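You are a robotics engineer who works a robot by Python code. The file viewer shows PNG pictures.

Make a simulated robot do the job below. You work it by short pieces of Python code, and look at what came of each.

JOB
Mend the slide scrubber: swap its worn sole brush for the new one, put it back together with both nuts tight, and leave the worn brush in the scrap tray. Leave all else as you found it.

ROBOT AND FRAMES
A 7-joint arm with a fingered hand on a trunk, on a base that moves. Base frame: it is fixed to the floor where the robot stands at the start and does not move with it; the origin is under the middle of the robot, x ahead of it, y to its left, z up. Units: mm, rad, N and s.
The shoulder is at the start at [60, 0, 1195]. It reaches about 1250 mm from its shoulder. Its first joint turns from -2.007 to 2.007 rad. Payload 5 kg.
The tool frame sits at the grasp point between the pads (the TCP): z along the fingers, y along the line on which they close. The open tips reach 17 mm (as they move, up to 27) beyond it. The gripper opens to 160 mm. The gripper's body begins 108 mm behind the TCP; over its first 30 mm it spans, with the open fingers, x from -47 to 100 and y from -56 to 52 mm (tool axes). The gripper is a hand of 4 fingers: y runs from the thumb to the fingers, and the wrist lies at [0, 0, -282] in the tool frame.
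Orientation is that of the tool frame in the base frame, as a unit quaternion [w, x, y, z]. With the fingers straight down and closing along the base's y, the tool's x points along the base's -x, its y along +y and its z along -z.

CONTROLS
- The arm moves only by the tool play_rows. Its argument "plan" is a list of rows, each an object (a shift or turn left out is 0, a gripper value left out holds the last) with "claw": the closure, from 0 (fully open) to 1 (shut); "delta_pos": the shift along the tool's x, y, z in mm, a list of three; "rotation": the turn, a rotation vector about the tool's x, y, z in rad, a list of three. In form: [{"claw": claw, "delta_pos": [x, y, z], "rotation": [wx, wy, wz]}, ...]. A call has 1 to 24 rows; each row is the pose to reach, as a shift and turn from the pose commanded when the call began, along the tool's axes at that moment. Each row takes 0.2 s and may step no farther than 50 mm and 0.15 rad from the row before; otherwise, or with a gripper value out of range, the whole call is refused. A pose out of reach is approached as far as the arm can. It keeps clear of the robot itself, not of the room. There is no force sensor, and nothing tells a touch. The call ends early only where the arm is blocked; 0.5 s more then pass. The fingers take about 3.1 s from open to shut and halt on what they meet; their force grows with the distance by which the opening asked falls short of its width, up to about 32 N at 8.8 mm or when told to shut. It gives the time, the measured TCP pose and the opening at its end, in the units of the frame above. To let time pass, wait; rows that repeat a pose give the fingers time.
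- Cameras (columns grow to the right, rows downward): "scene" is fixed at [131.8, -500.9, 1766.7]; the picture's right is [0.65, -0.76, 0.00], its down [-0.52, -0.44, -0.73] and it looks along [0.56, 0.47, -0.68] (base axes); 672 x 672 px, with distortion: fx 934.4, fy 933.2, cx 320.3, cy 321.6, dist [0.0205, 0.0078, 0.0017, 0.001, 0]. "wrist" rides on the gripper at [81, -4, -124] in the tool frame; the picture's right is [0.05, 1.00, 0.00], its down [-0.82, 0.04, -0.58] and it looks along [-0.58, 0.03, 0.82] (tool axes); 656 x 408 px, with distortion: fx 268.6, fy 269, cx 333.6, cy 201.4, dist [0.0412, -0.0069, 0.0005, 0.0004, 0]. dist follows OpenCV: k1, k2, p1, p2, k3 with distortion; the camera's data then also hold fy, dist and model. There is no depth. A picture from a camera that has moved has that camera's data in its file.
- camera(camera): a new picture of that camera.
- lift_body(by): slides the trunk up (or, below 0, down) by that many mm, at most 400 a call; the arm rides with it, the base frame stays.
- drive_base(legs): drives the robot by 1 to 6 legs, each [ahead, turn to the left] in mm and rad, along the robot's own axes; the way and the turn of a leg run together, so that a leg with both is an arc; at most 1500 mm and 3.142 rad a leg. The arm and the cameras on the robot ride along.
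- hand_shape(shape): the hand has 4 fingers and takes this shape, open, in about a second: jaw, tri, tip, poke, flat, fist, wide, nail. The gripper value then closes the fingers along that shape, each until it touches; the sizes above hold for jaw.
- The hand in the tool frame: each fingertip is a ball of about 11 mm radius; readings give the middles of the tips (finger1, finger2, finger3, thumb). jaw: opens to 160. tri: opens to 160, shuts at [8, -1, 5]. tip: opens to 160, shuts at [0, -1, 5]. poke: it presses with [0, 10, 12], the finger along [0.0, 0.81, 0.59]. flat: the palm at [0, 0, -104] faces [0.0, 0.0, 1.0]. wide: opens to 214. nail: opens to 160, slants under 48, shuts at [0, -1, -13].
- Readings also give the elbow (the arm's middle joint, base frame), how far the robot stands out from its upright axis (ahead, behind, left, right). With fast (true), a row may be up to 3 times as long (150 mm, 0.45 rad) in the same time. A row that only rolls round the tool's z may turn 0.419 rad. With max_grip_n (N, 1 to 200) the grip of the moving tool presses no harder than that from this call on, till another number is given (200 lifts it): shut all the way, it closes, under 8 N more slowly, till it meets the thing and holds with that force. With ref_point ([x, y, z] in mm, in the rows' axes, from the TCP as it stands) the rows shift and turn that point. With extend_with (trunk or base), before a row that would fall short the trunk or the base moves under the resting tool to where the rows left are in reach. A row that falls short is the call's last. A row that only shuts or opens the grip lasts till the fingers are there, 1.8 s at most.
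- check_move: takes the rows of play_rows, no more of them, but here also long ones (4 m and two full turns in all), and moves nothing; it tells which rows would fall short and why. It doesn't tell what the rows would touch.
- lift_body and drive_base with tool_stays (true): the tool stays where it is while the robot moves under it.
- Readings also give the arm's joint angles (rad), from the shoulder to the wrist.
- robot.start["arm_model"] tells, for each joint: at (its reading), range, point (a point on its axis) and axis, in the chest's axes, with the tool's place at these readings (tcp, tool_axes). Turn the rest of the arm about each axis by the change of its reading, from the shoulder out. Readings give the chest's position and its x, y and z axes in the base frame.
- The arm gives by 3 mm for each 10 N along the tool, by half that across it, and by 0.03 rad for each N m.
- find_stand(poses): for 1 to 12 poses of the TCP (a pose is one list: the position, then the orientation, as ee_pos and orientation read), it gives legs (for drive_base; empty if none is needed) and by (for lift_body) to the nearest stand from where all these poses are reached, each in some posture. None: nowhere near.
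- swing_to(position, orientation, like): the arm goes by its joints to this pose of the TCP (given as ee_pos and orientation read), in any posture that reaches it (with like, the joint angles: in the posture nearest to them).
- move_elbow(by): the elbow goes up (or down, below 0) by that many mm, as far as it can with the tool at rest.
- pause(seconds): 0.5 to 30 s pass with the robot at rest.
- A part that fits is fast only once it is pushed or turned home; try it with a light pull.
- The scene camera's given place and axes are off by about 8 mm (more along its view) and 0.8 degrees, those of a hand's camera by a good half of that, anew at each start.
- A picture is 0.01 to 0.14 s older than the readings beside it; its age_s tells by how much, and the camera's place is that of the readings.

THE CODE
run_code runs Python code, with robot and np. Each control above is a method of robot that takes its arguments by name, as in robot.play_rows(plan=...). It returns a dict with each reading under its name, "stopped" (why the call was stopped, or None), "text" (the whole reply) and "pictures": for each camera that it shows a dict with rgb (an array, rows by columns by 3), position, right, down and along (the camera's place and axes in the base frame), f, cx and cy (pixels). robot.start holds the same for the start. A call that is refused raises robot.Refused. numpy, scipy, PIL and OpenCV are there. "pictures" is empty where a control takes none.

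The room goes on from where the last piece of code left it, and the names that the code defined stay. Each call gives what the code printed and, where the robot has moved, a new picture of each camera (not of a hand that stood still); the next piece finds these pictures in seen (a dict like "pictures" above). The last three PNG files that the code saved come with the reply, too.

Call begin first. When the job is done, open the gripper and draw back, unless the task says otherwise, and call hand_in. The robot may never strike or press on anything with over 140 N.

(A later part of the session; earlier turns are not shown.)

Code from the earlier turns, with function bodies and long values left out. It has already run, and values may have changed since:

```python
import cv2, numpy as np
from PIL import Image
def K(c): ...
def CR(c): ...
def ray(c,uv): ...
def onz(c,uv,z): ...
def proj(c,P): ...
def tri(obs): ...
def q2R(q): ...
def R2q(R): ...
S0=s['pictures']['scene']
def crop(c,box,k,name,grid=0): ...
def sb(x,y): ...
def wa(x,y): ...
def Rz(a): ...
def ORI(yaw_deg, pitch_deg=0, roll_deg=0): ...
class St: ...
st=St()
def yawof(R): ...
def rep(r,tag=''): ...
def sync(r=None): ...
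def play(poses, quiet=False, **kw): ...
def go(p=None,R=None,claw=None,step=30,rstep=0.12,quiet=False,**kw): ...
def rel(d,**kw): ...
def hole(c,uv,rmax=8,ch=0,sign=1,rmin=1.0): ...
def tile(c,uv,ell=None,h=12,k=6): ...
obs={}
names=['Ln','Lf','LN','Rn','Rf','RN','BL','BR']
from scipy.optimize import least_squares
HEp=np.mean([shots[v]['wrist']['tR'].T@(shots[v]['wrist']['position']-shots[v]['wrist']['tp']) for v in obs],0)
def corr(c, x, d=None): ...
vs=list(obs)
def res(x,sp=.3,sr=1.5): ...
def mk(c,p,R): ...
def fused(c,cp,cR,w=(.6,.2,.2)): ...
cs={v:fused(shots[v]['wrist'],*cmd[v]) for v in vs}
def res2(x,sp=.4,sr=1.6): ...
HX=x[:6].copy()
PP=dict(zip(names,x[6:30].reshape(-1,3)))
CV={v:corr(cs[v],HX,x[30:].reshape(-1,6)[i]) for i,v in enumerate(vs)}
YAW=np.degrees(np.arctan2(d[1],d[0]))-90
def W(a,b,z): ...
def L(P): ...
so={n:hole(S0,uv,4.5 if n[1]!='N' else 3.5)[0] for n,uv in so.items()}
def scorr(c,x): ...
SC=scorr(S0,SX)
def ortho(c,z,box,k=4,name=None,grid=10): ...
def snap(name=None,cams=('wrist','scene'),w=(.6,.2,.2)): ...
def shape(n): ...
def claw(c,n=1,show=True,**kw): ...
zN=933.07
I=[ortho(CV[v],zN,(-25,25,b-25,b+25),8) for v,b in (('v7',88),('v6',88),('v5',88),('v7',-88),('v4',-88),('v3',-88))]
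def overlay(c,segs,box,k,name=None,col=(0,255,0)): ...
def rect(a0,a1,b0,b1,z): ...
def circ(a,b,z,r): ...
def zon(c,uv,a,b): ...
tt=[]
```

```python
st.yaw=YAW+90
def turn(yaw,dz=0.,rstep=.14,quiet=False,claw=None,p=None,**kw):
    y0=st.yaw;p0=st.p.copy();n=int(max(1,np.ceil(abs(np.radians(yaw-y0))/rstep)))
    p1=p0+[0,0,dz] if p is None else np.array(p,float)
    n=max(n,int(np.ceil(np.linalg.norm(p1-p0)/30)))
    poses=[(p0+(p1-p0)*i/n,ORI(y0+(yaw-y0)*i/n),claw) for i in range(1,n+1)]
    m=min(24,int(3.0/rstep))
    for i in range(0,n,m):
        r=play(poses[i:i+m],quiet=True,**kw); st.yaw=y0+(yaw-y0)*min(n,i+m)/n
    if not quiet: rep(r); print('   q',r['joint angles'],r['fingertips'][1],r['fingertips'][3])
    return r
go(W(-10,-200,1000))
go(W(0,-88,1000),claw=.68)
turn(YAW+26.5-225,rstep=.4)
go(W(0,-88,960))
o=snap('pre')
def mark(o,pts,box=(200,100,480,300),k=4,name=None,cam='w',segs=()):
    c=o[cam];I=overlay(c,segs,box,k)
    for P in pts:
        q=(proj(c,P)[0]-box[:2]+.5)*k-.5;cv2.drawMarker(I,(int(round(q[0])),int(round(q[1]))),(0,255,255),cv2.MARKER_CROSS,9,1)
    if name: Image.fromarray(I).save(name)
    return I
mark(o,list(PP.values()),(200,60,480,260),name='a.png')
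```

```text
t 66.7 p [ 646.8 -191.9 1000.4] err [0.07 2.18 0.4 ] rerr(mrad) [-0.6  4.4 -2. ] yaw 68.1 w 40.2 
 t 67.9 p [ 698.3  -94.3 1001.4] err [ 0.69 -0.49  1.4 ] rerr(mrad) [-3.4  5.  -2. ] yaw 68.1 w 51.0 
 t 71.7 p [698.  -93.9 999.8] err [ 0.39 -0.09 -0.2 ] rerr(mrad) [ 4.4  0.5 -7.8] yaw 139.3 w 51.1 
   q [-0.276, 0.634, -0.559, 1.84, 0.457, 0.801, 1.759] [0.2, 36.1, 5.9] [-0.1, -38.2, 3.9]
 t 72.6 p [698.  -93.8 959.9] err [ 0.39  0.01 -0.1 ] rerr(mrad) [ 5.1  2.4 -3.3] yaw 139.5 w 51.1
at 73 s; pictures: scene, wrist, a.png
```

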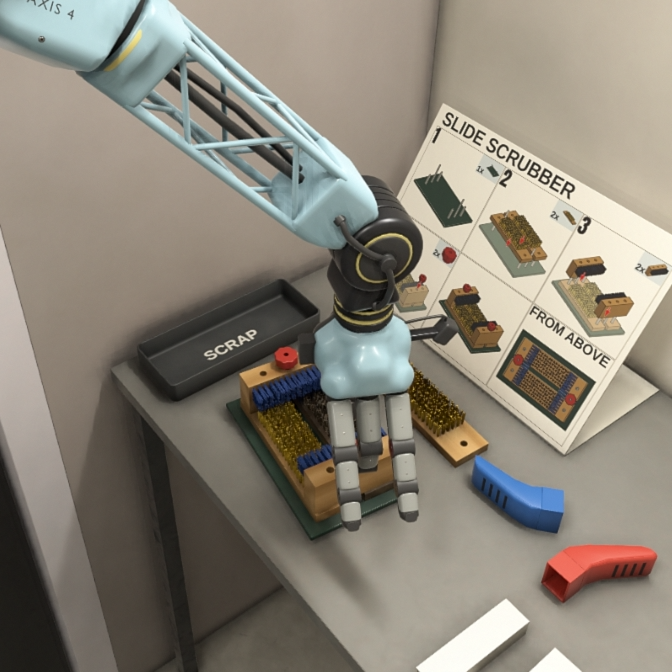

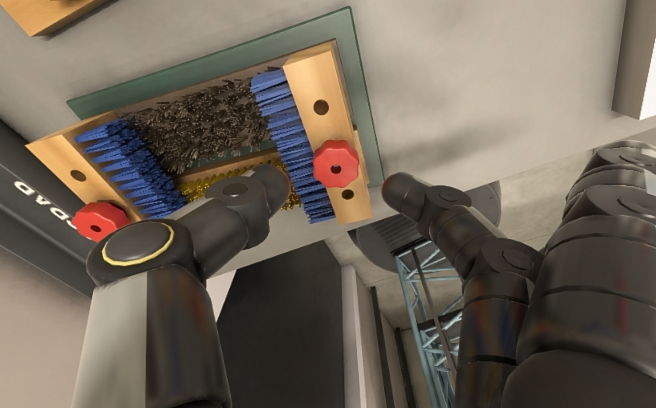

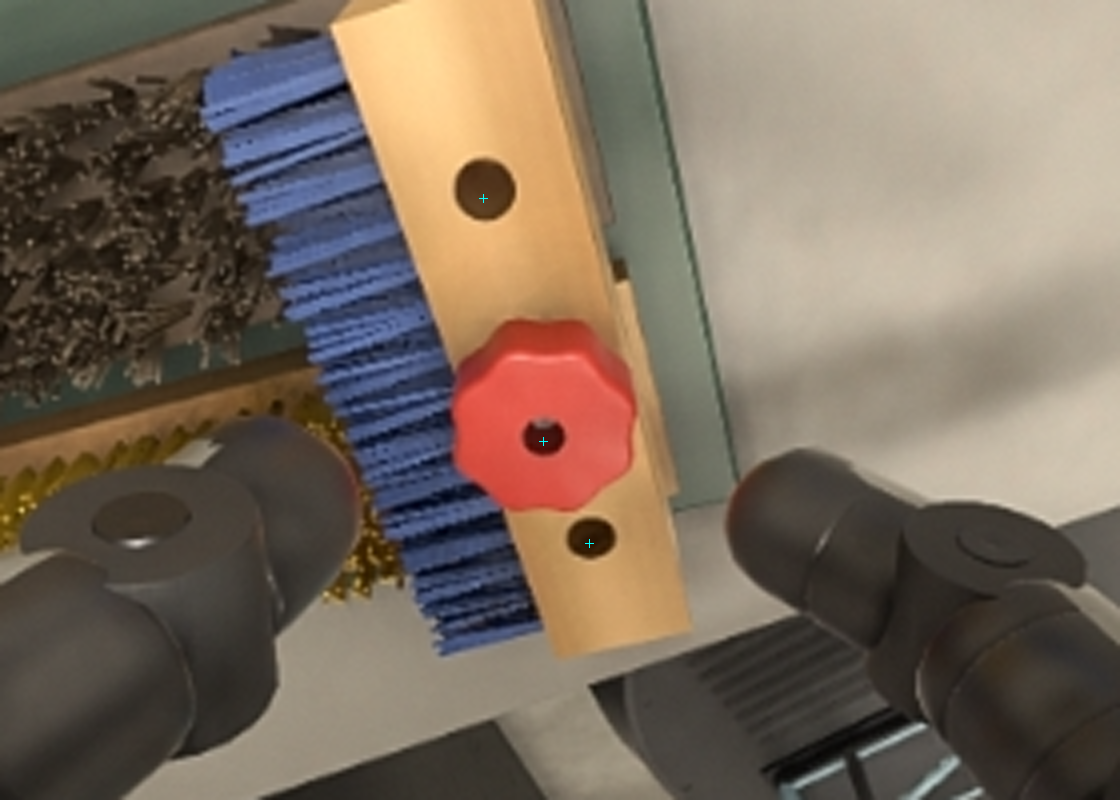

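```python
cal=[o]
for y in (-175,-130,-85,-40,5,50):
    turn(y,rstep=.4,quiet=True);cal.append(snap())
go(W(0,88,965),quiet=True);cal.append(snap())
for y in (-40,-130,-175,-220.3):
    turn(y,rstep=.4,quiet=True);cal.append(snap())
rep(st.last)
cobs=[];rows=[]
for o in cal:
    c=o['w'];d={};row=[]
    for n in names:
        uv=proj(c,PP[n])[0];dist=np.linalg.norm(PP[n]-c['position']);rad=268*(3.3 if n[1]=='N' else 4.5)/((PP[n]-c['position'])@c['along'])
        t=np.zeros((96,96,3),np.uint8)
        if 15<uv[0]<640 and 15<uv[1]<393:
            try:
                u2,e=hole(c,uv,rad*1.35+1,rmin=rad*.45)
                px=c['rgb'][int(uv[1]),int(uv[0]+rad*1.7)].astype(int)
                ok=np.linalg.norm(u2-uv)<3.5 and .85<e[1]/2/rad<1.45 and e[0]/e[1]>.5 and px[0]>100 and px[0]>px[2]+30
                if ok: d[n]=u2;t=tile(c,u2,e,k=4)
            except Exception as ex: pass
        row.append(t)
    cobs.append(d);rows.append(np.hstack(row))
Image.fromarray(np.vstack(rows)).save('a.png')
```

```text
t 83.8 p [762.4  70.2 965.5] err [-0.59  0.6   0.5 ] rerr(mrad) [ 3.8 -1.4 -7.2] yaw 139.3 w 51.1
at 84 s; pictures: scene, wrist, a.png
```

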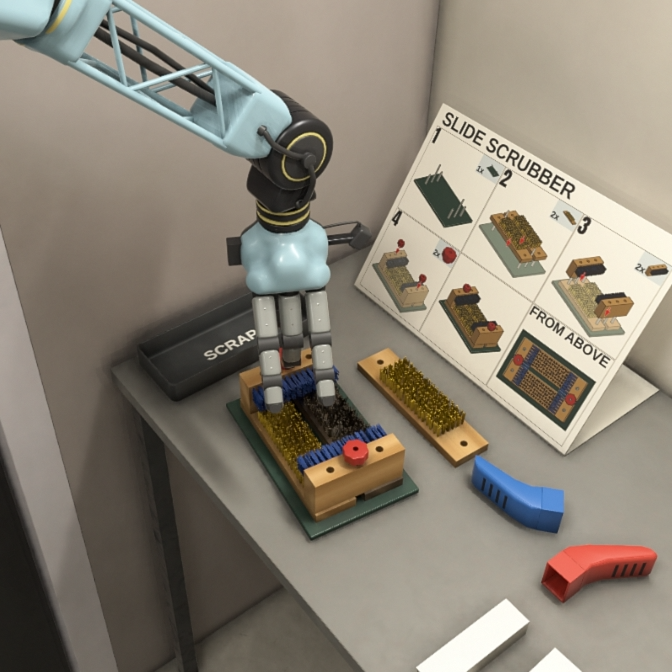

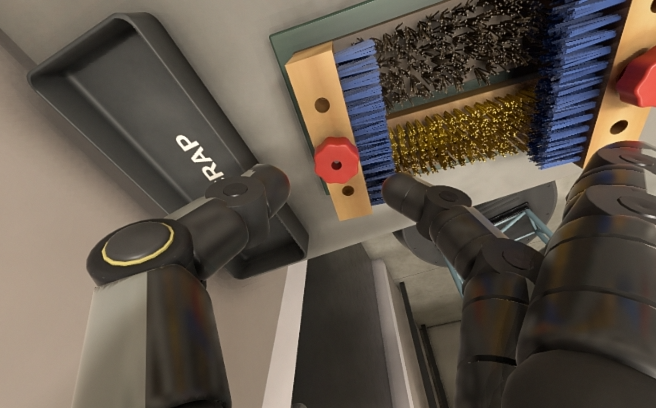

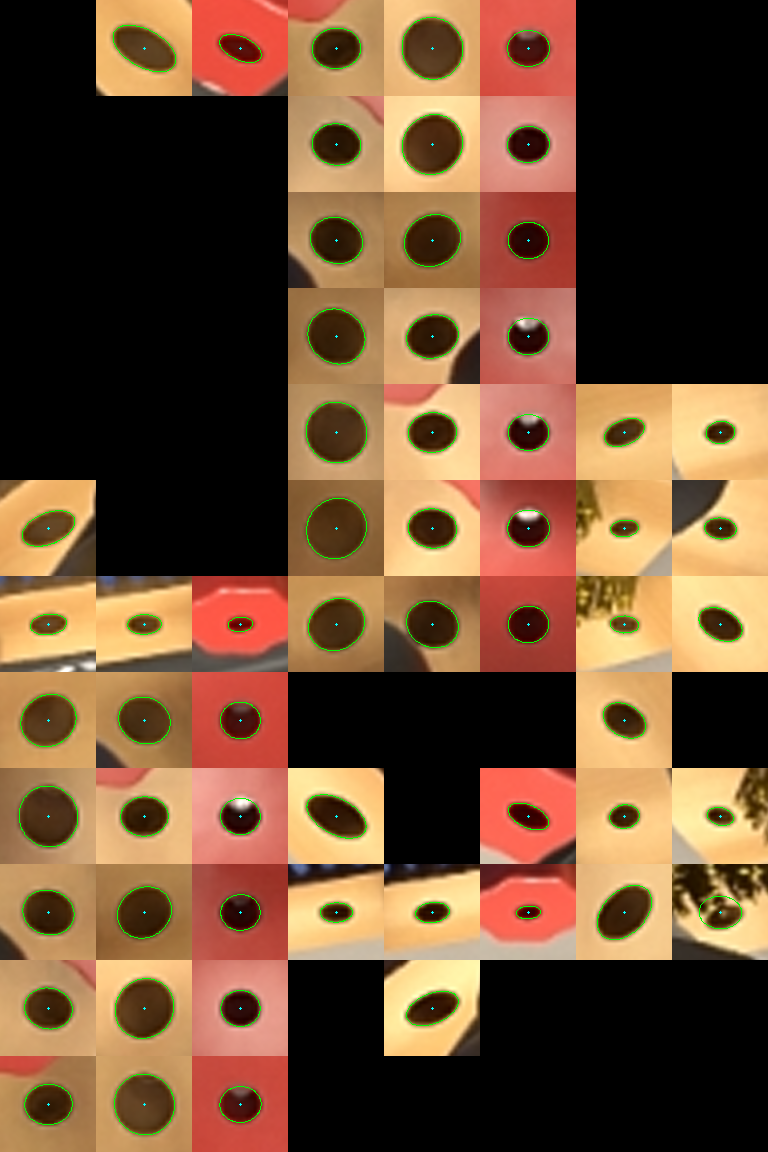

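```python
cobs[9].pop('BR',None)
allv=[(cs[v],obs[v]) for v in vs]+[(fused(o['raw'],o['cp'],o['cR']),d) for o,d in zip(cal,cobs)]
def res3(x,sp=.4,sr=2.):
    P=x[6:30].reshape(-1,3);D=x[30:].reshape(-1,6);out=[]
    for i,(c0,ob) in enumerate(allv):
        c=corr(c0,x[:6],D[i]);ns=list(ob)
        out+=list(((proj(c,P[[names.index(n) for n in ns]])-np.array([ob[n] for n in ns]))/.15).ravel())
    return np.r_[out,x[:3]/4,x[3:6]/8,(D[:,:3]/sp).ravel(),(D[:,3:]/sr).ravel()]
f=least_squares(res3,np.r_[HX,np.array([PP[n] for n in names]).ravel(),np.zeros(6*len(allv))],loss='soft_l1',f_scale=2)
x=f.x;sd=np.sqrt(np.diag(np.linalg.inv(f.jac.T@f.jac)));print(f.cost,x[:6],sd[:6]);print(x[30:].reshape(-1,6))
HX=x[:6].copy();PP=dict(zip(names,x[6:30].reshape(-1,3)))
C0=np.mean([PP[n] for n in ('Ln','Lf','Rn','Rf')],0); d=PP['Ln']+PP['Lf']-PP['Rn']-PP['Rf']; YAW=np.degrees(np.arctan2(d[1],d[0]))-90
print(C0,YAW)
for n in names: print(n,PP[n],L(PP[n]))
CV={v:corr(cs[v],HX,x[30:].reshape(-1,6)[i]) for i,v in enumerate(vs)}
g=least_squares(lambda x:np.r_[np.concatenate([(proj(scorr(S0,x),PP[n])[0]-so[n])/.25 for n in so]),x[:3]/10,x[3:]/14],np.zeros(6))
SX=g.x;print(SX);SC=scorr(S0,SX)
```

```text
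59.82994888701069 [-1.25 -1.21  4.19 -1.51 -2.98  0.19] [0.22 0.2  1.27 0.8  0.99 1.27]
[[ 0.25  0.08  0.09  1.22  0.01  2.67]
 [ 0.67 -0.69 -0.35  0.85  3.01  0.12]
 [-0.59 -0.05 -0.52 -0.48  0.27  0.21]
 [ 0.19 -0.5  -0.15 -1.98  0.33 -1.64]
 [ 0.2   0.47 -0.31 -1.46 -2.42  1.48]
 [ 0.45 -0.13  0.4   1.1   0.14  3.74]
 [ 0.03  0.51 -0.1  -1.32  0.09 -1.54]
 [-0.07  0.09 -0.21  0.01  1.38 -1.09]
 [ 0.14 -0.14 -0.04 -0.28 -0.53 -0.07]
 [-0.58 -0.06  0.31 -0.33 -0.07 -0.09]
 [-0.2  -0.06  0.45  0.22  0.09  0.15]
 [-0.02  0.41 -0.38 -1.32  1.15 -0.79]
 [-0.14 -0.27  0.09 -1.64 -1.86  0.29]
 [ 0.2  -0.24 -0.22  1.78 -1.79  6.43]
 [ 0.33  0.68  0.21 -0.08  0.96 -1.72]
 [-0.41 -0.1   0.8   0.52  0.03 -4.12]
 [ 0.03  0.19  0.31 -1.79 -1.62 -0.82]
 [-0.34  0.27 -0.27  2.83  0.16 -0.14]
 [-0.18 -0.39  0.08 -0.31  0.65  0.05]]
[730.61 -12.4  914.48] -21.636138389821383
Ln [732.36  81.18 914.35] [-32.88  87.63 914.35]
Lf [793.49  56.94 914.45] [ 32.88  87.63 914.45]
LN [762.93  69.15 933.27] [ -0.02  87.72 933.27]
Rn [667.8  -81.76 914.51] [-32.81 -87.64 914.51]
Rf [ 728.8  -105.95  914.61] [ 32.81 -87.63 914.61]
RN [698.28 -93.85 933.42] [ -0.03 -87.63 933.42]
BL [896.12  15.04 854.79] [143.73  86.53 854.79]
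BR [ 847.79 -153.33  854.96] [160.89 -87.8  854.96]
[-0.34  0.18 -9.63 12.8  15.01 -4.21]
at 84 s; pictures: none, as the robot has not moved
```

```python
BH=87.65;AH=32.85
Y0=YAW+26.5-225
go(W(0,88,975),quiet=True)
turn(Y0,p=W(0,-BH,975))
go(W(0,-BH,945),quiet=True)
go(W(0,-BH,933.5),step=4)
o1=snap()
claw(1.,2)
o2=snap('gripR');rep(st.last)
Image.fromarray(np.vstack([mark(o,[PP['RN'],PP['Rn'],PP['Rf']],(220,100,460,250)) for o in (o1,o2)])).save('a.png')
```

```text
t 86.1 p [699.7 -93.3 973.8] err [ 1.41  0.57 -1.2 ] rerr(mrad) [ 7.5 -2.7 -3.7] yaw 139.7 w 51.2 
   q [-0.244, 0.665, -0.518, 1.848, 0.471, 0.752, 1.742] [0.2, 36.1, 5.9] [-0.1, -38.2, 3.9]
 t 87.5 p [697.6 -93.7 931. ] err [-0.69  0.17 -2.5 ] rerr(mrad) [ 0.   0.  -1.8] yaw 139.8 w 51.2 
claw 1.000 t 90.6 w 23.7 [[30.1, 96.2, 3.6], [-0.4, 20.4, 6.0], [-29.9, 95.3, 4.0], [-0.5, -24.2, 3.1]]
 t 90.6 p [697.2 -94.  930.9] err [-1.09 -0.13 -2.6 ] rerr(mrad) [-1.2  2.6 -1.8] yaw 139.8 w 23.7
at 91 s; pictures: scene, wrist, a.png
```

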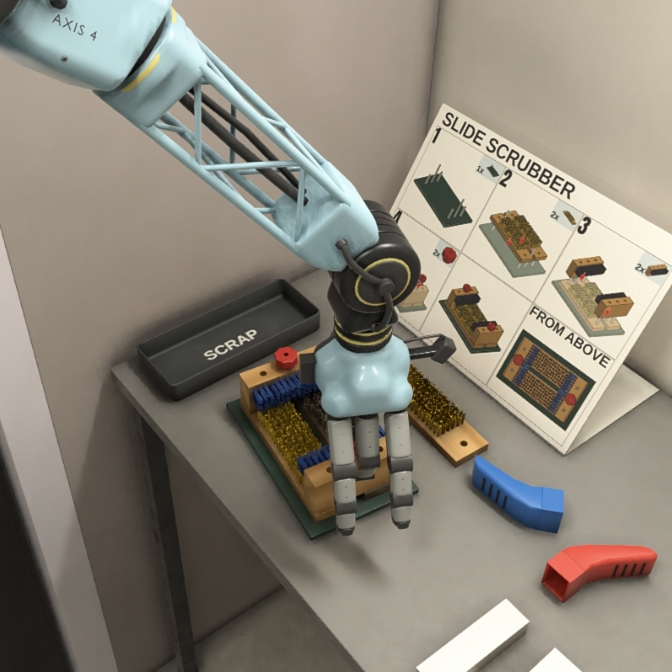

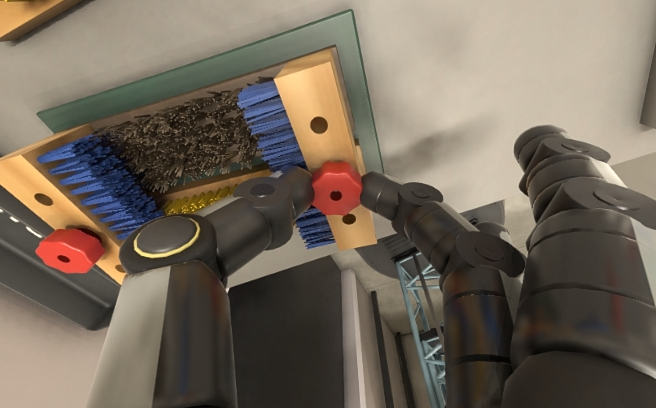

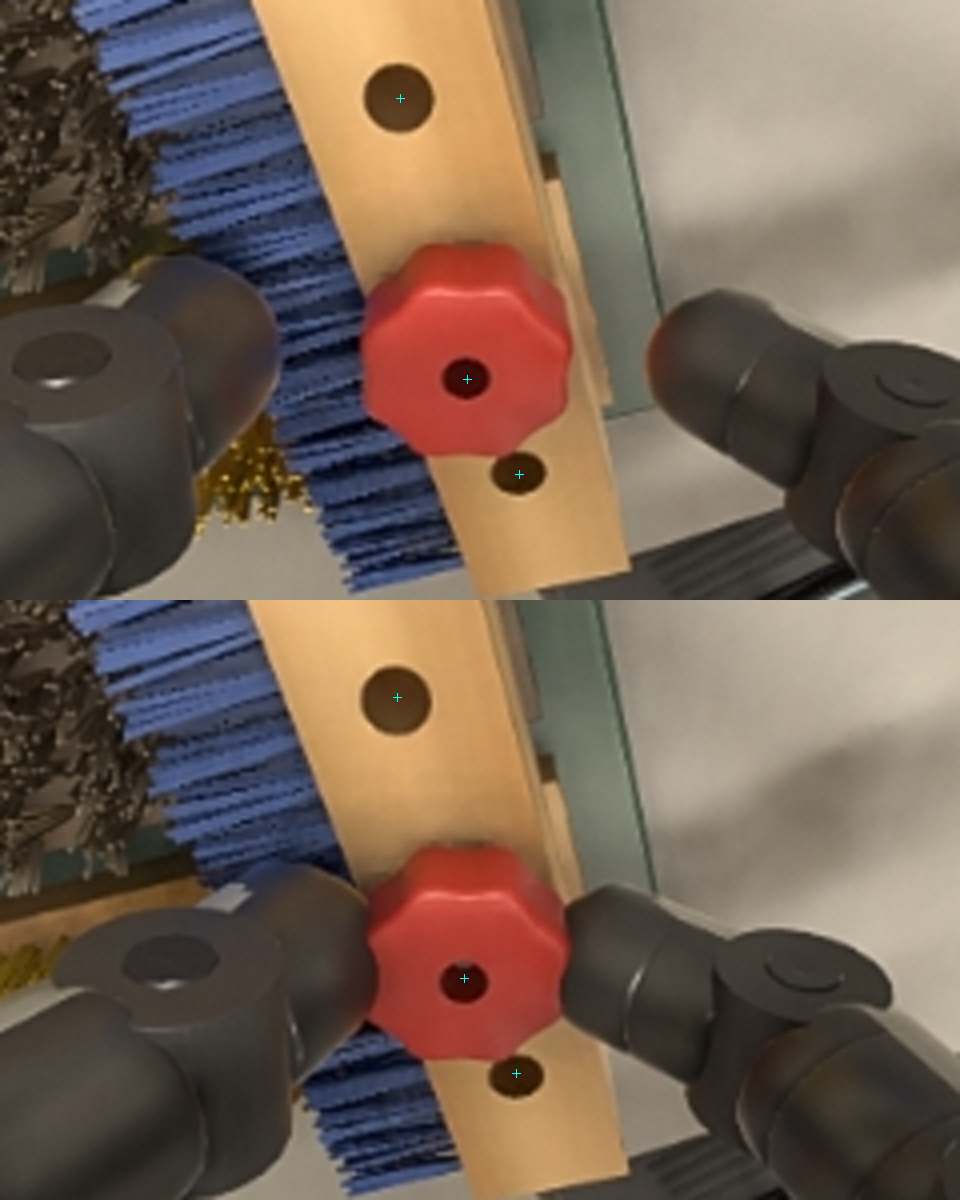

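```python
turn(Y0+30,dz=.3,rstep=.08)
o=snap()
mark(o,[PP[n] for n in names],(200,60,480,260),name='a.png')
```

```text
t 92.4 p [697.5 -94.  931.3] err [-0.79 -0.13 -2.5 ] rerr(mrad) [-4.3 -3.6 -1.3] yaw 169.8 w 23.6 
   q [-0.131, 0.691, -0.361, 1.861, 0.374, 0.654, 1.293] [-0.3, 21.6, 6.2] [-0.2, -22.5, 3.4]
at 92 s; pictures: scene, wrist, a.png
```

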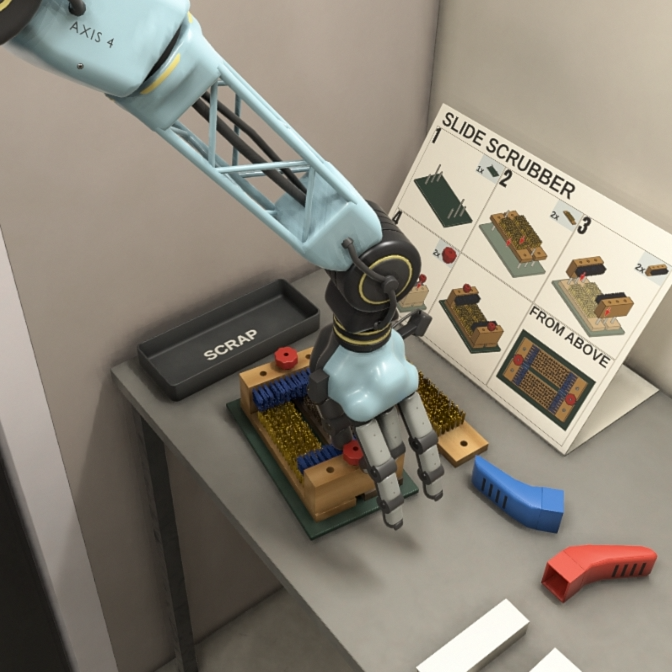

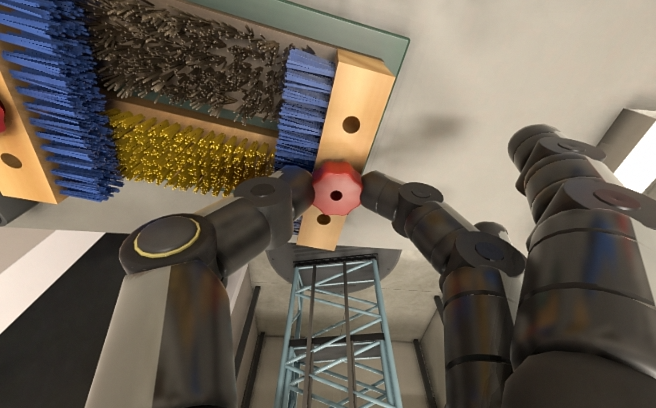

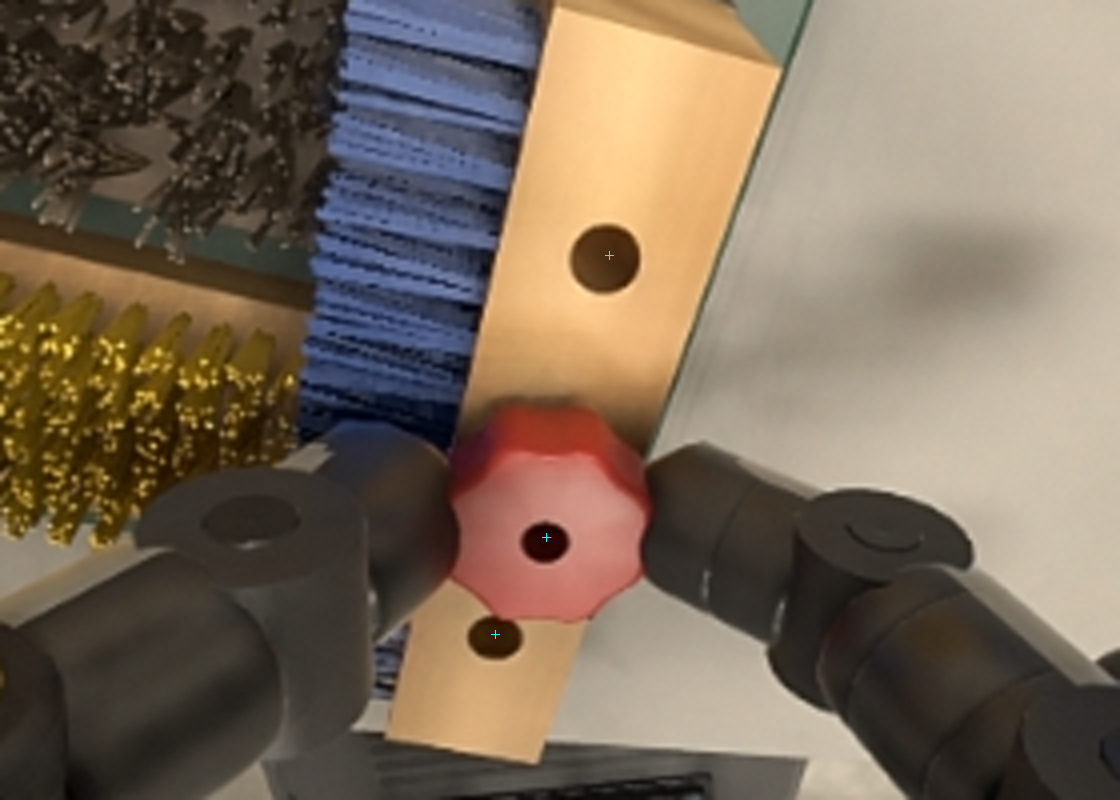

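```python
def blockfit(o,side,show=False):
    # shift of the camera that fits the two holes of that block; returns the corrected camera
    c=o['w'];uvs=[];ns=[]
    for n in (side+'n',side+'f'):
        uv=proj(c,PP[n])[0];rad=268*4.5/((PP[n]-c['position'])@c['along'])
        u2,e=hole(c,uv,rad*1.35+1,rmin=rad*.45)
        if .85<e[1]/2/rad<1.3 and e[0]/e[1]>.6 and np.linalg.norm(u2-uv)<5: uvs.append(u2);ns.append(n)
    def cc(d): q=dict(c);q['position']=c['position']+d;return q
    d=least_squares(lambda d:np.r_[np.concatenate([(proj(cc(d),PP[n])[0]-u)/.15 for n,u in zip(ns,uvs)]+[d/.7])],np.zeros(3)).x
    return cc(d),d,ns
def nutz(o,side,zg):
    c,d,ns=blockfit(o,side);P=PP[side+'N'].copy();P[2]=zg
    uv=proj(c,P)[0];rad=268*3.3/((P-c['position'])@c['along'])
    u2,e=hole(c,uv,rad*1.5+1,rmin=rad*.6)
    f=least_squares(lambda z:proj(c,[P[0],P[1],z[0]])[0]-u2,[zg])
    print('nut top %.2f'%f.x[0],'res',f.fun,'cam shift',d,ns);return f.x[0]
turn(Y0+270,dz=1.2)
o=snap();im1=mark(o,[PP[n] for n in names],(220,100,460,250))
claw(.72,2)
o=snap();im2=mark(o,[PP[n] for n in names],(220,100,460,250))
nutz(o,'R',934.5);nutz(o1,'R',933.4)
Image.fromarray(np.vstack([im1,im2])).save('a.png')
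```

```text
t 99.0 p [698.6 -93.7 933.5] err [ 0.31  0.17 -1.5 ] rerr(mrad) [-0.8  1.8 -1.1] yaw 49.8 w 23.5 
   q [0.646, 0.777, 0.672, 1.857, -0.693, 0.757, -2.03] [-0.3, 21.6, 6.2] [-0.2, -22.5, 3.4]
claw 0.720 t 100.7 w 46.9 [[30.7, 124.5, -14.6], [0.2, 34.1, 5.9], [-30.0, 125.1, -13.6], [0.2, -35.0, 4.0]]
nut top 932.09 res [ 0.23 -0.  ] cam shift [-0.3  -0.53 -0.33] ['Rn']
nut top 933.44 res [ 0.05 -0.  ] cam shift [-0.16 -0.12  0.1 ] ['Rn', 'Rf']
at 101 s; pictures: scene, wrist, a.png
```

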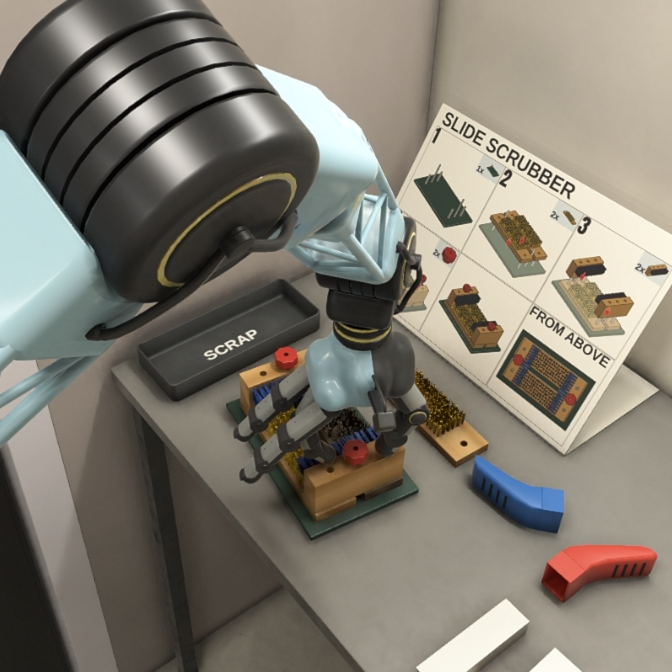

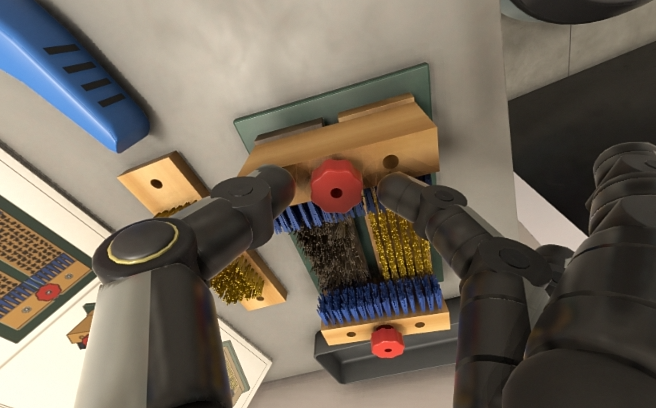

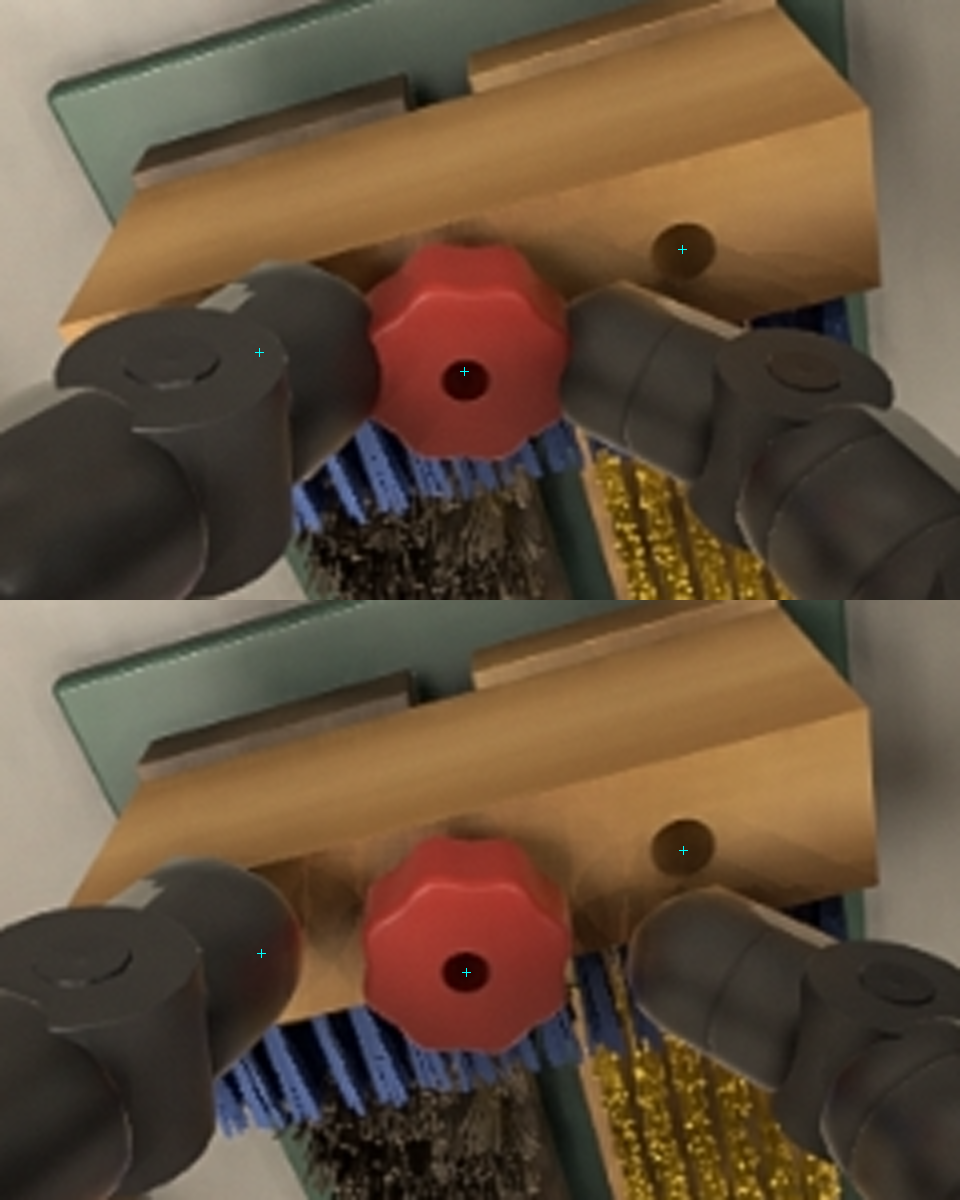

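```python
print(hole(o['s'],so['RN'],3.5)[0],so['RN'],hole(o['s'],so['LN'],3.5)[0],so['LN'],hole(o['s'],so['Rn'],4.5)[0],so['Rn'])
ims=[np.hstack([crop(S0,(330,425,385,480),9,None),crop(o['s'],(330,425,385,480),9,None)])]
rel([0,0,3],quiet=True)
turn(Y0+180,rstep=.4,quiet=True);o=snap();nutz(o,'R',933.5)
turn(Y0,rstep=.4);o=snap();nutz(o,'R',933.5)
Image.fromarray(ims[0]).save('b.png')
mark(o,[PP[n] for n in names],(260,100,420,250),6,name='a.png')
```

```text
[355.26 447.83] [355.13 448.32] [285.65 353.97] [285.64 353.99] [329.91 469.45] [329.81 469.44]
nut top 933.96 res [ 0.06 -0.  ] cam shift [-0.24 -0.37  0.23] ['Rn', 'Rf']
 t 105.6 p [697.4 -92.5 938.2] err [-0.89  1.37  0.2 ] rerr(mrad) [ 2.1  5.6 -3.7] yaw 139.7 w 46.9 
   q [-0.22, 0.71, -0.483, 1.854, 0.494, 0.703, 1.728] [0.2, 34.1, 5.9] [0.2, -35.0, 4.0]
nut top 934.16 res [-0.01  0.  ] cam shift [-0.11 -0.08  0.64] ['Rn', 'Rf']
at 106 s; pictures: scene, wrist, b.png, a.png
```

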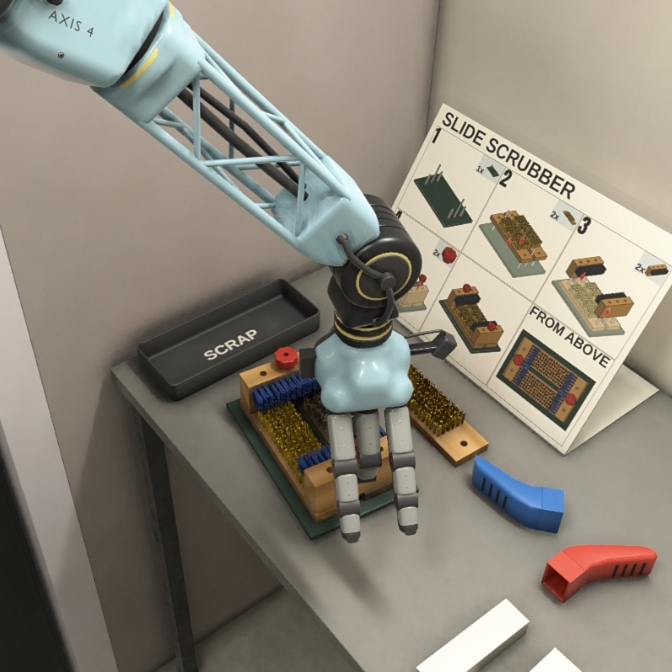

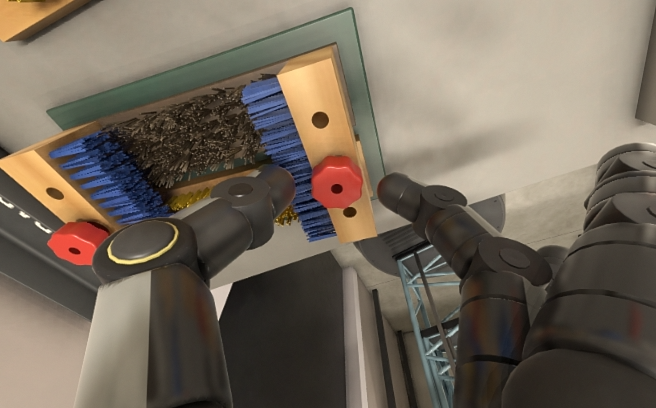

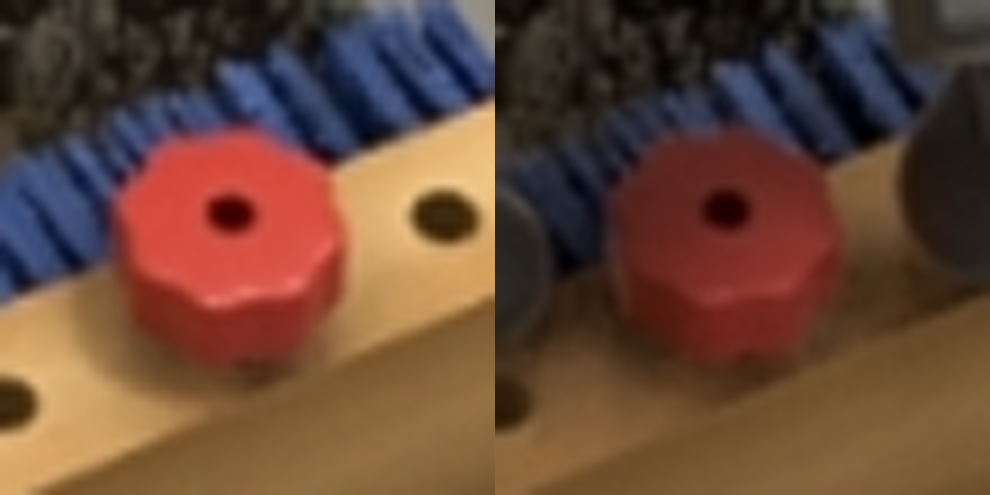

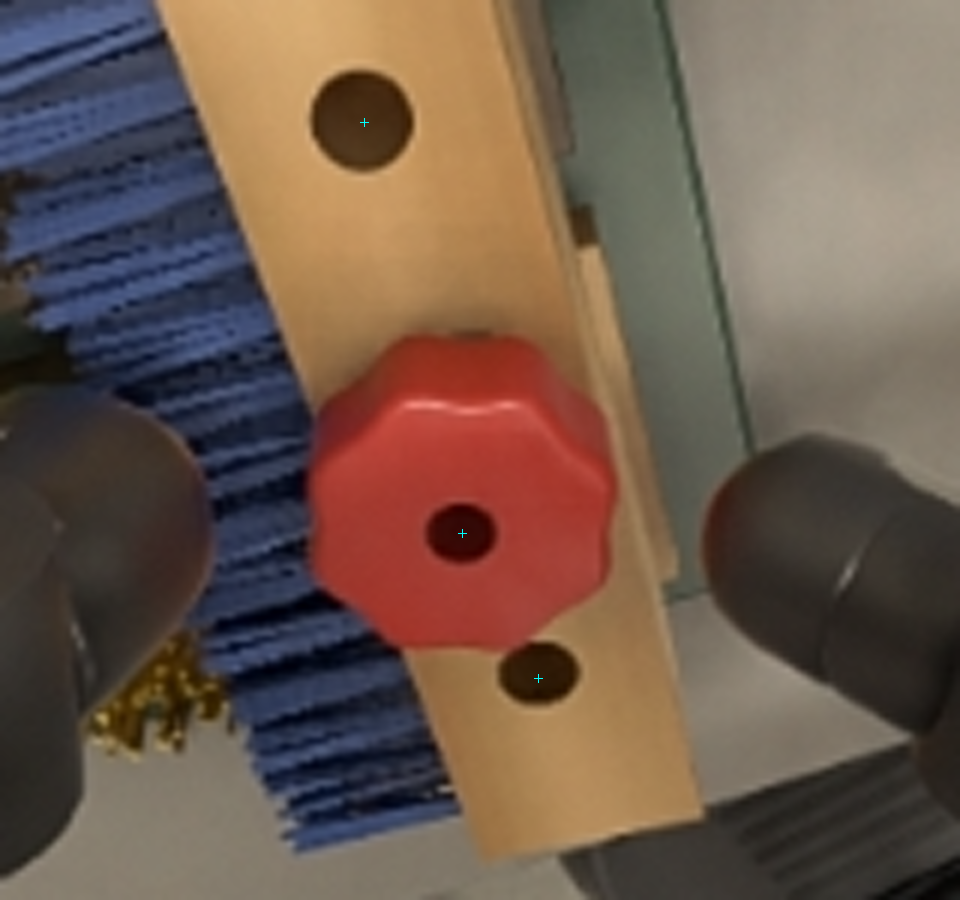

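```python
# stud top
def spot(c,uv,r=3):
    im=c['rgb'][:,:,2].astype(float);x,y=int(round(uv[0])),int(round(uv[1]));w=im[y-r:y+r+1,x-r:x+r+1];w=np.clip(w-w.max()*.6,0,None)
    Y,X=np.mgrid[y-r:y+r+1,x-r:x+r+1];return np.array([(X*w).sum(),(Y*w).sum()])/w.sum()
for v,n in (('v4','RN'),('v6','LN')):
    uv=spot(CV[v],obs[v][n]+[0,-1],4);P=PP[n];f=least_squares(lambda z:proj(CV[v],[P[0],P[1],z[0]])[0]-uv,[925.]);print(v,f.x,f.fun)
def nuthole(o,P):
    c=o['w'];uv=proj(c,P)[0];rad=268*3.3/((P-c['position'])@c['along']);return hole(c,uv,rad*1.6+1,rmin=rad*.6)[0]
def blkhole(o,n):
    c=o['w'];uv=proj(c,PP[n])[0];rad=268*4.5/((PP[n]-c['position'])@c['along']);return hole(c,uv,rad*1.5+1,rmin=rad*.5)[0]
zt=934.15
go(W(0,-BH,zt+.3),quiet=True);claw(1.,2)
turn(Y0+270,dz=.75)
oa=snap();rel([0,0,3],step=1.5);ob=snap();rel([0,0,-3],step=1.5);oc=snap()
for o in (oa,ob,oc): print(nuthole(o,o['cp']),blkhole(o,'Rn'),hole(o['s'],so['Rn'],4.5)[0],hole(o['s'],so['RN']+[0,-1],3.5)[0])
Image.fromarray(np.vstack([mark(o,[PP[n] for n in names],(220,100,460,220)) for o in (oa,ob,oc)])).save('a.png')
```

```text
v4 [927.8] [-0. -0.]
v6 [927.66] [-0.22  0.17]
claw 1.000 t 108.4 w 23.9 [[30.0, 106.9, -1.0], [-0.3, 20.4, 5.8], [-30.0, 107.5, -1.0], [0.2, -24.0, 2.9]]
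 t 116.0 p [698.6 -93.4 936. ] err [0.31 0.47 0.8 ] rerr(mrad) [0.1 4.5 3.3] yaw 50.1 w 23.8 
   q [0.648, 0.775, 0.675, 1.854, -0.684, 0.764, -2.037] [-0.3, 20.4, 5.8] [0.2, -24.0, 2.9]
 t 116.6 p [698.5 -93.3 936.3] err [ 0.21  0.57 -1.9 ] rerr(mrad) [ 0.1  4.5 -1.1] yaw 49.8 w 23.7 
 t 117.1 p [698.5 -93.3 936. ] err [0.21 0.57 0.8 ] rerr(mrad) [ 0.1  4.5 -1.1] yaw 49.8 w 23.7 
[335.96 192.93] [388.95 163.95] [329.85 469.38] [355.27 447.49]
[335.88 192.62] [388.4  163.65] [329.86 469.44] [355.28 447.52]
[335.84 192.76] [389.09 164.2 ] [329.83 469.37] [355.28 447.49]
at 117 s; pictures: scene, wrist, a.png
```

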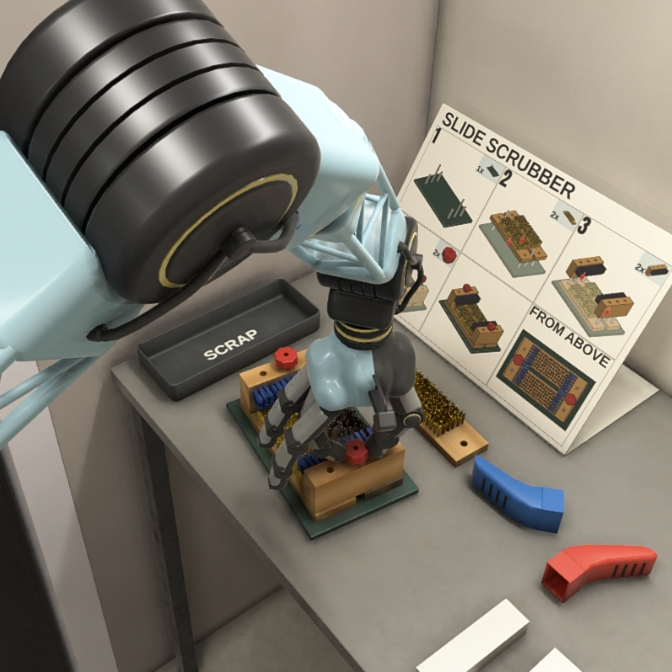

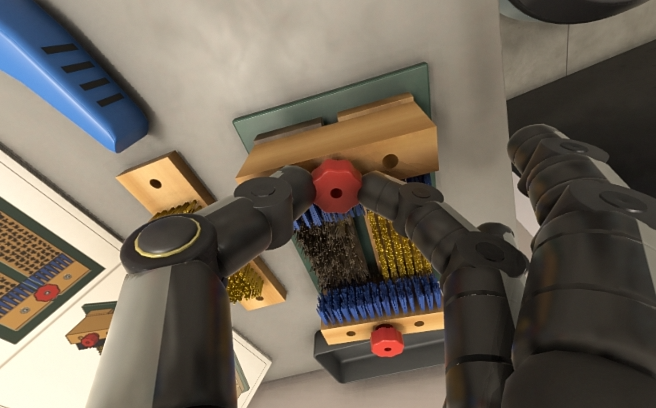

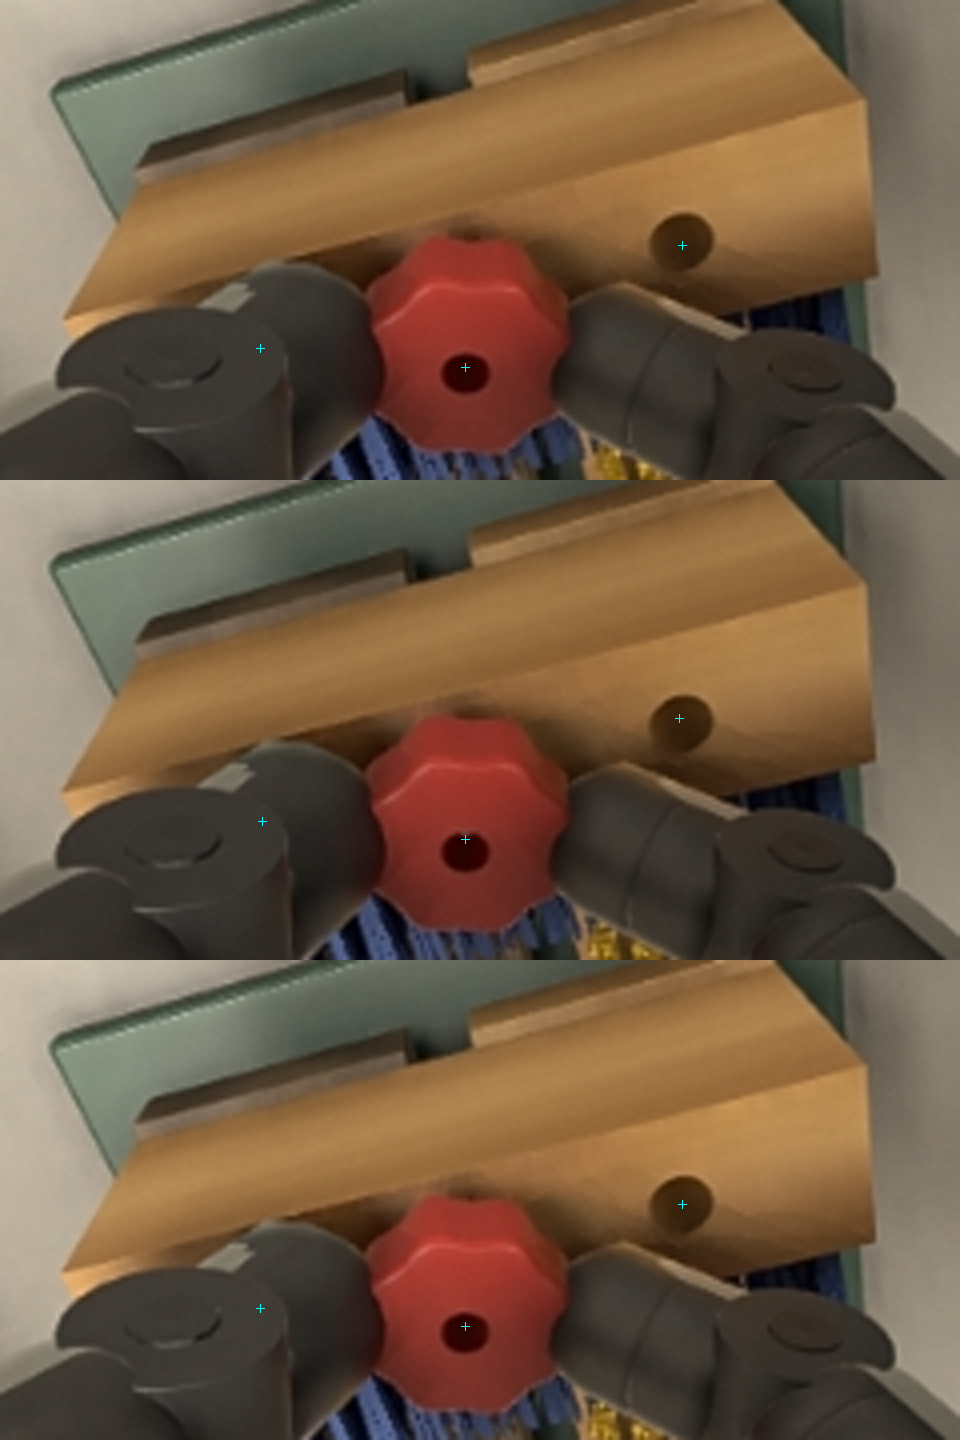

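```python
def scene_nutz(o,side,zg):
    P=PP[side+'N'].copy();P[2]=zg;uv=hole(o['s'],proj(o['s'],P)[0],3.5)[0]
    f=least_squares(lambda z:proj(o['s'],[P[0],P[1],z[0]])[0]-uv,[zg]);return f.x[0],np.abs(f.fun).max()
def unscrew(side,zt,nmax,first=False):
    b=BH if side=='L' else -BH
    for k in range(nmax):
        if not(first and k==0):
            claw(.72,2,show=False)
            turn(Y0,rstep=.41,quiet=True)
        go(W(0,b,zt+.3),quiet=True);r=claw(1.,2,show=False)
        turn(Y0+270,dz=.75,quiet=True);zt+=.75
        oa=snap();rel([0,0,4],step=2,quiet=True);ob=snap()
        d=blkhole(ob,side+'n')-blkhole(oa,side+'n')
        try: za,zb=scene_nutz(oa,side,zt),scene_nutz(ob,side,zt+1)
        except Exception: za=zb=(0,9)
        print(k,'zt %.2f'%zt,'w',r['width'],st.last['width'],'nut px',nuthole(oa,oa['cp']),'block shift',d,'scene z %.2f (%.1f) -> %.2f'%(za[0],za[1],zb[0]),'t',st.last['time_s'])
        if d[1]<-1.4 or st.last['width']<20: return zt,True,oa,ob
        rel([0,0,-4],step=2,quiet=True)
    return zt,False,oa,ob
zt,free,oa,ob=unscrew('R',934.9,5)
print(zt,free)
Image.fromarray(np.vstack([mark(o,[PP[n] for n in names],(220,100,460,220)) for o in (oa,ob)])).save('a.png')
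```

```text
0 zt 935.65 w 23.3 23.0 nut px [337.72 193.85] block shift [-1.07 -0.57] scene z 935.56 (0.0) -> 935.63 t 132.8
1 zt 936.40 w 25.0 25.0 nut px [335.88 193.45] block shift [ 1.48 -3.71] scene z 936.36 (0.0) -> 936.31 t 149.5
936.4 True
at 150 s; pictures: scene, wrist, a.png
```

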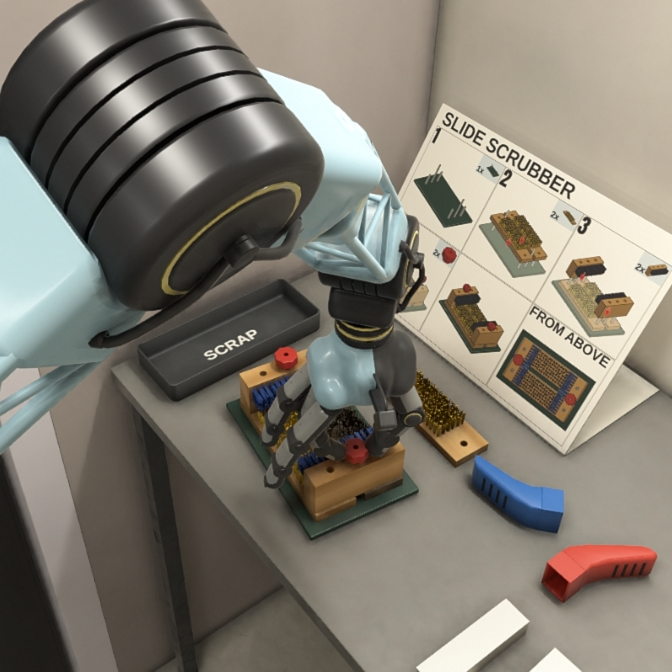

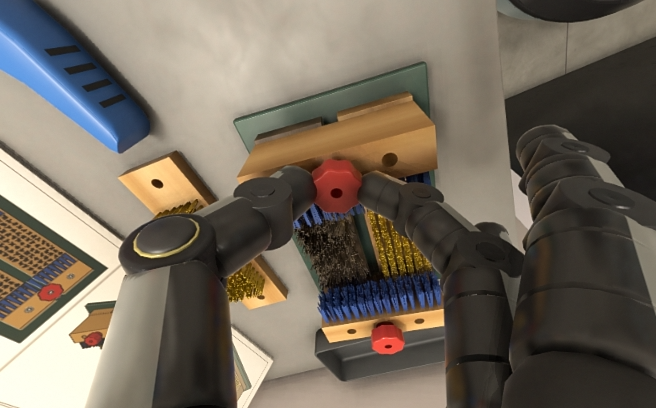

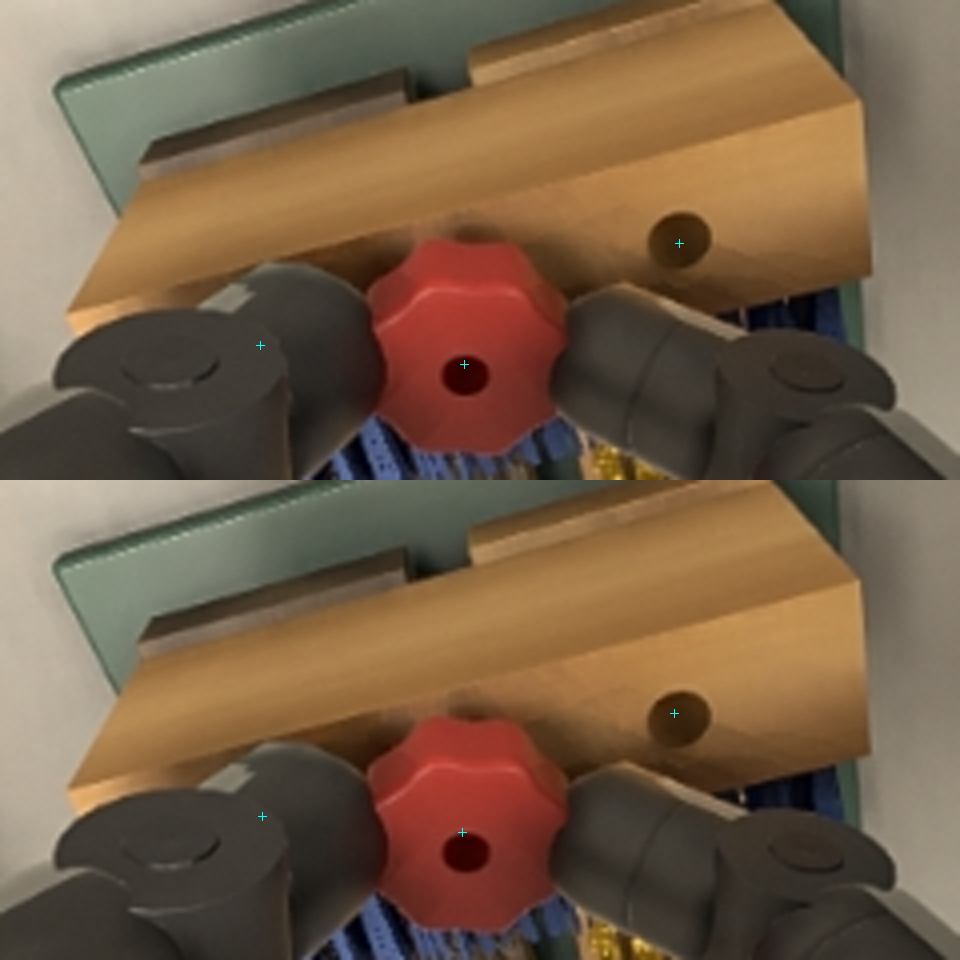

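```python
rel([0,0,-4],step=2,quiet=True)
def unscrew(side,zt,nmax,first=False):
    b=BH if side=='L' else -BH
    for k in range(nmax):
        if not(first and k==0):
            claw(.72,2,show=False)
            turn(Y0,rstep=.41,quiet=True)
        go(W(0,b,zt+.3),quiet=True);r=claw(1.,2,show=False)
        turn(Y0+270,dz=.75,quiet=True);zt+=.75
        oa=snap();rel([0,0,3.5],step=2,quiet=True);ob=snap()
        za,zb=scene_nutz(oa,side,zt),scene_nutz(ob,side,zt+1.5)
        print(k,'zt %.2f'%zt,'w',r['width'],st.last['width'],'nut px',nuthole(oa,oa['cp']),'scene z %.2f (%.1f) -> %.2f (%.1f)'%(za+zb),'t',st.last['time_s'])
        if zb[0]-za[0]>1.2 or st.last['width']<20 or abs(za[0]-zt)>1.2: return zt,True,oa,ob
        rel([0,0,-3.5],step=2,quiet=True)
    return zt,False,oa,ob
zt,free,oa,ob=unscrew('R',zt,6)
print(zt,free)
Image.fromarray(np.vstack([np.hstack([mark(o,[PP[n] for n in names],(220,100,460,220)),crop(o['s'],(325,420,385,480),8,None)]) for o in (oa,ob)])).save('a.png')
```

```text
0 zt 937.15 w 24.3 23.8 nut px [336.92 193.94] scene z 936.96 (0.0) -> 937.01 (0.0) t 167.4
1 zt 937.90 w 25.8 25.6 nut px [337.42 193.77] scene z 938.75 (0.6) -> 941.41 (0.9) t 184.3
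937.9 True
at 184 s; pictures: scene, wrist, a.png
```

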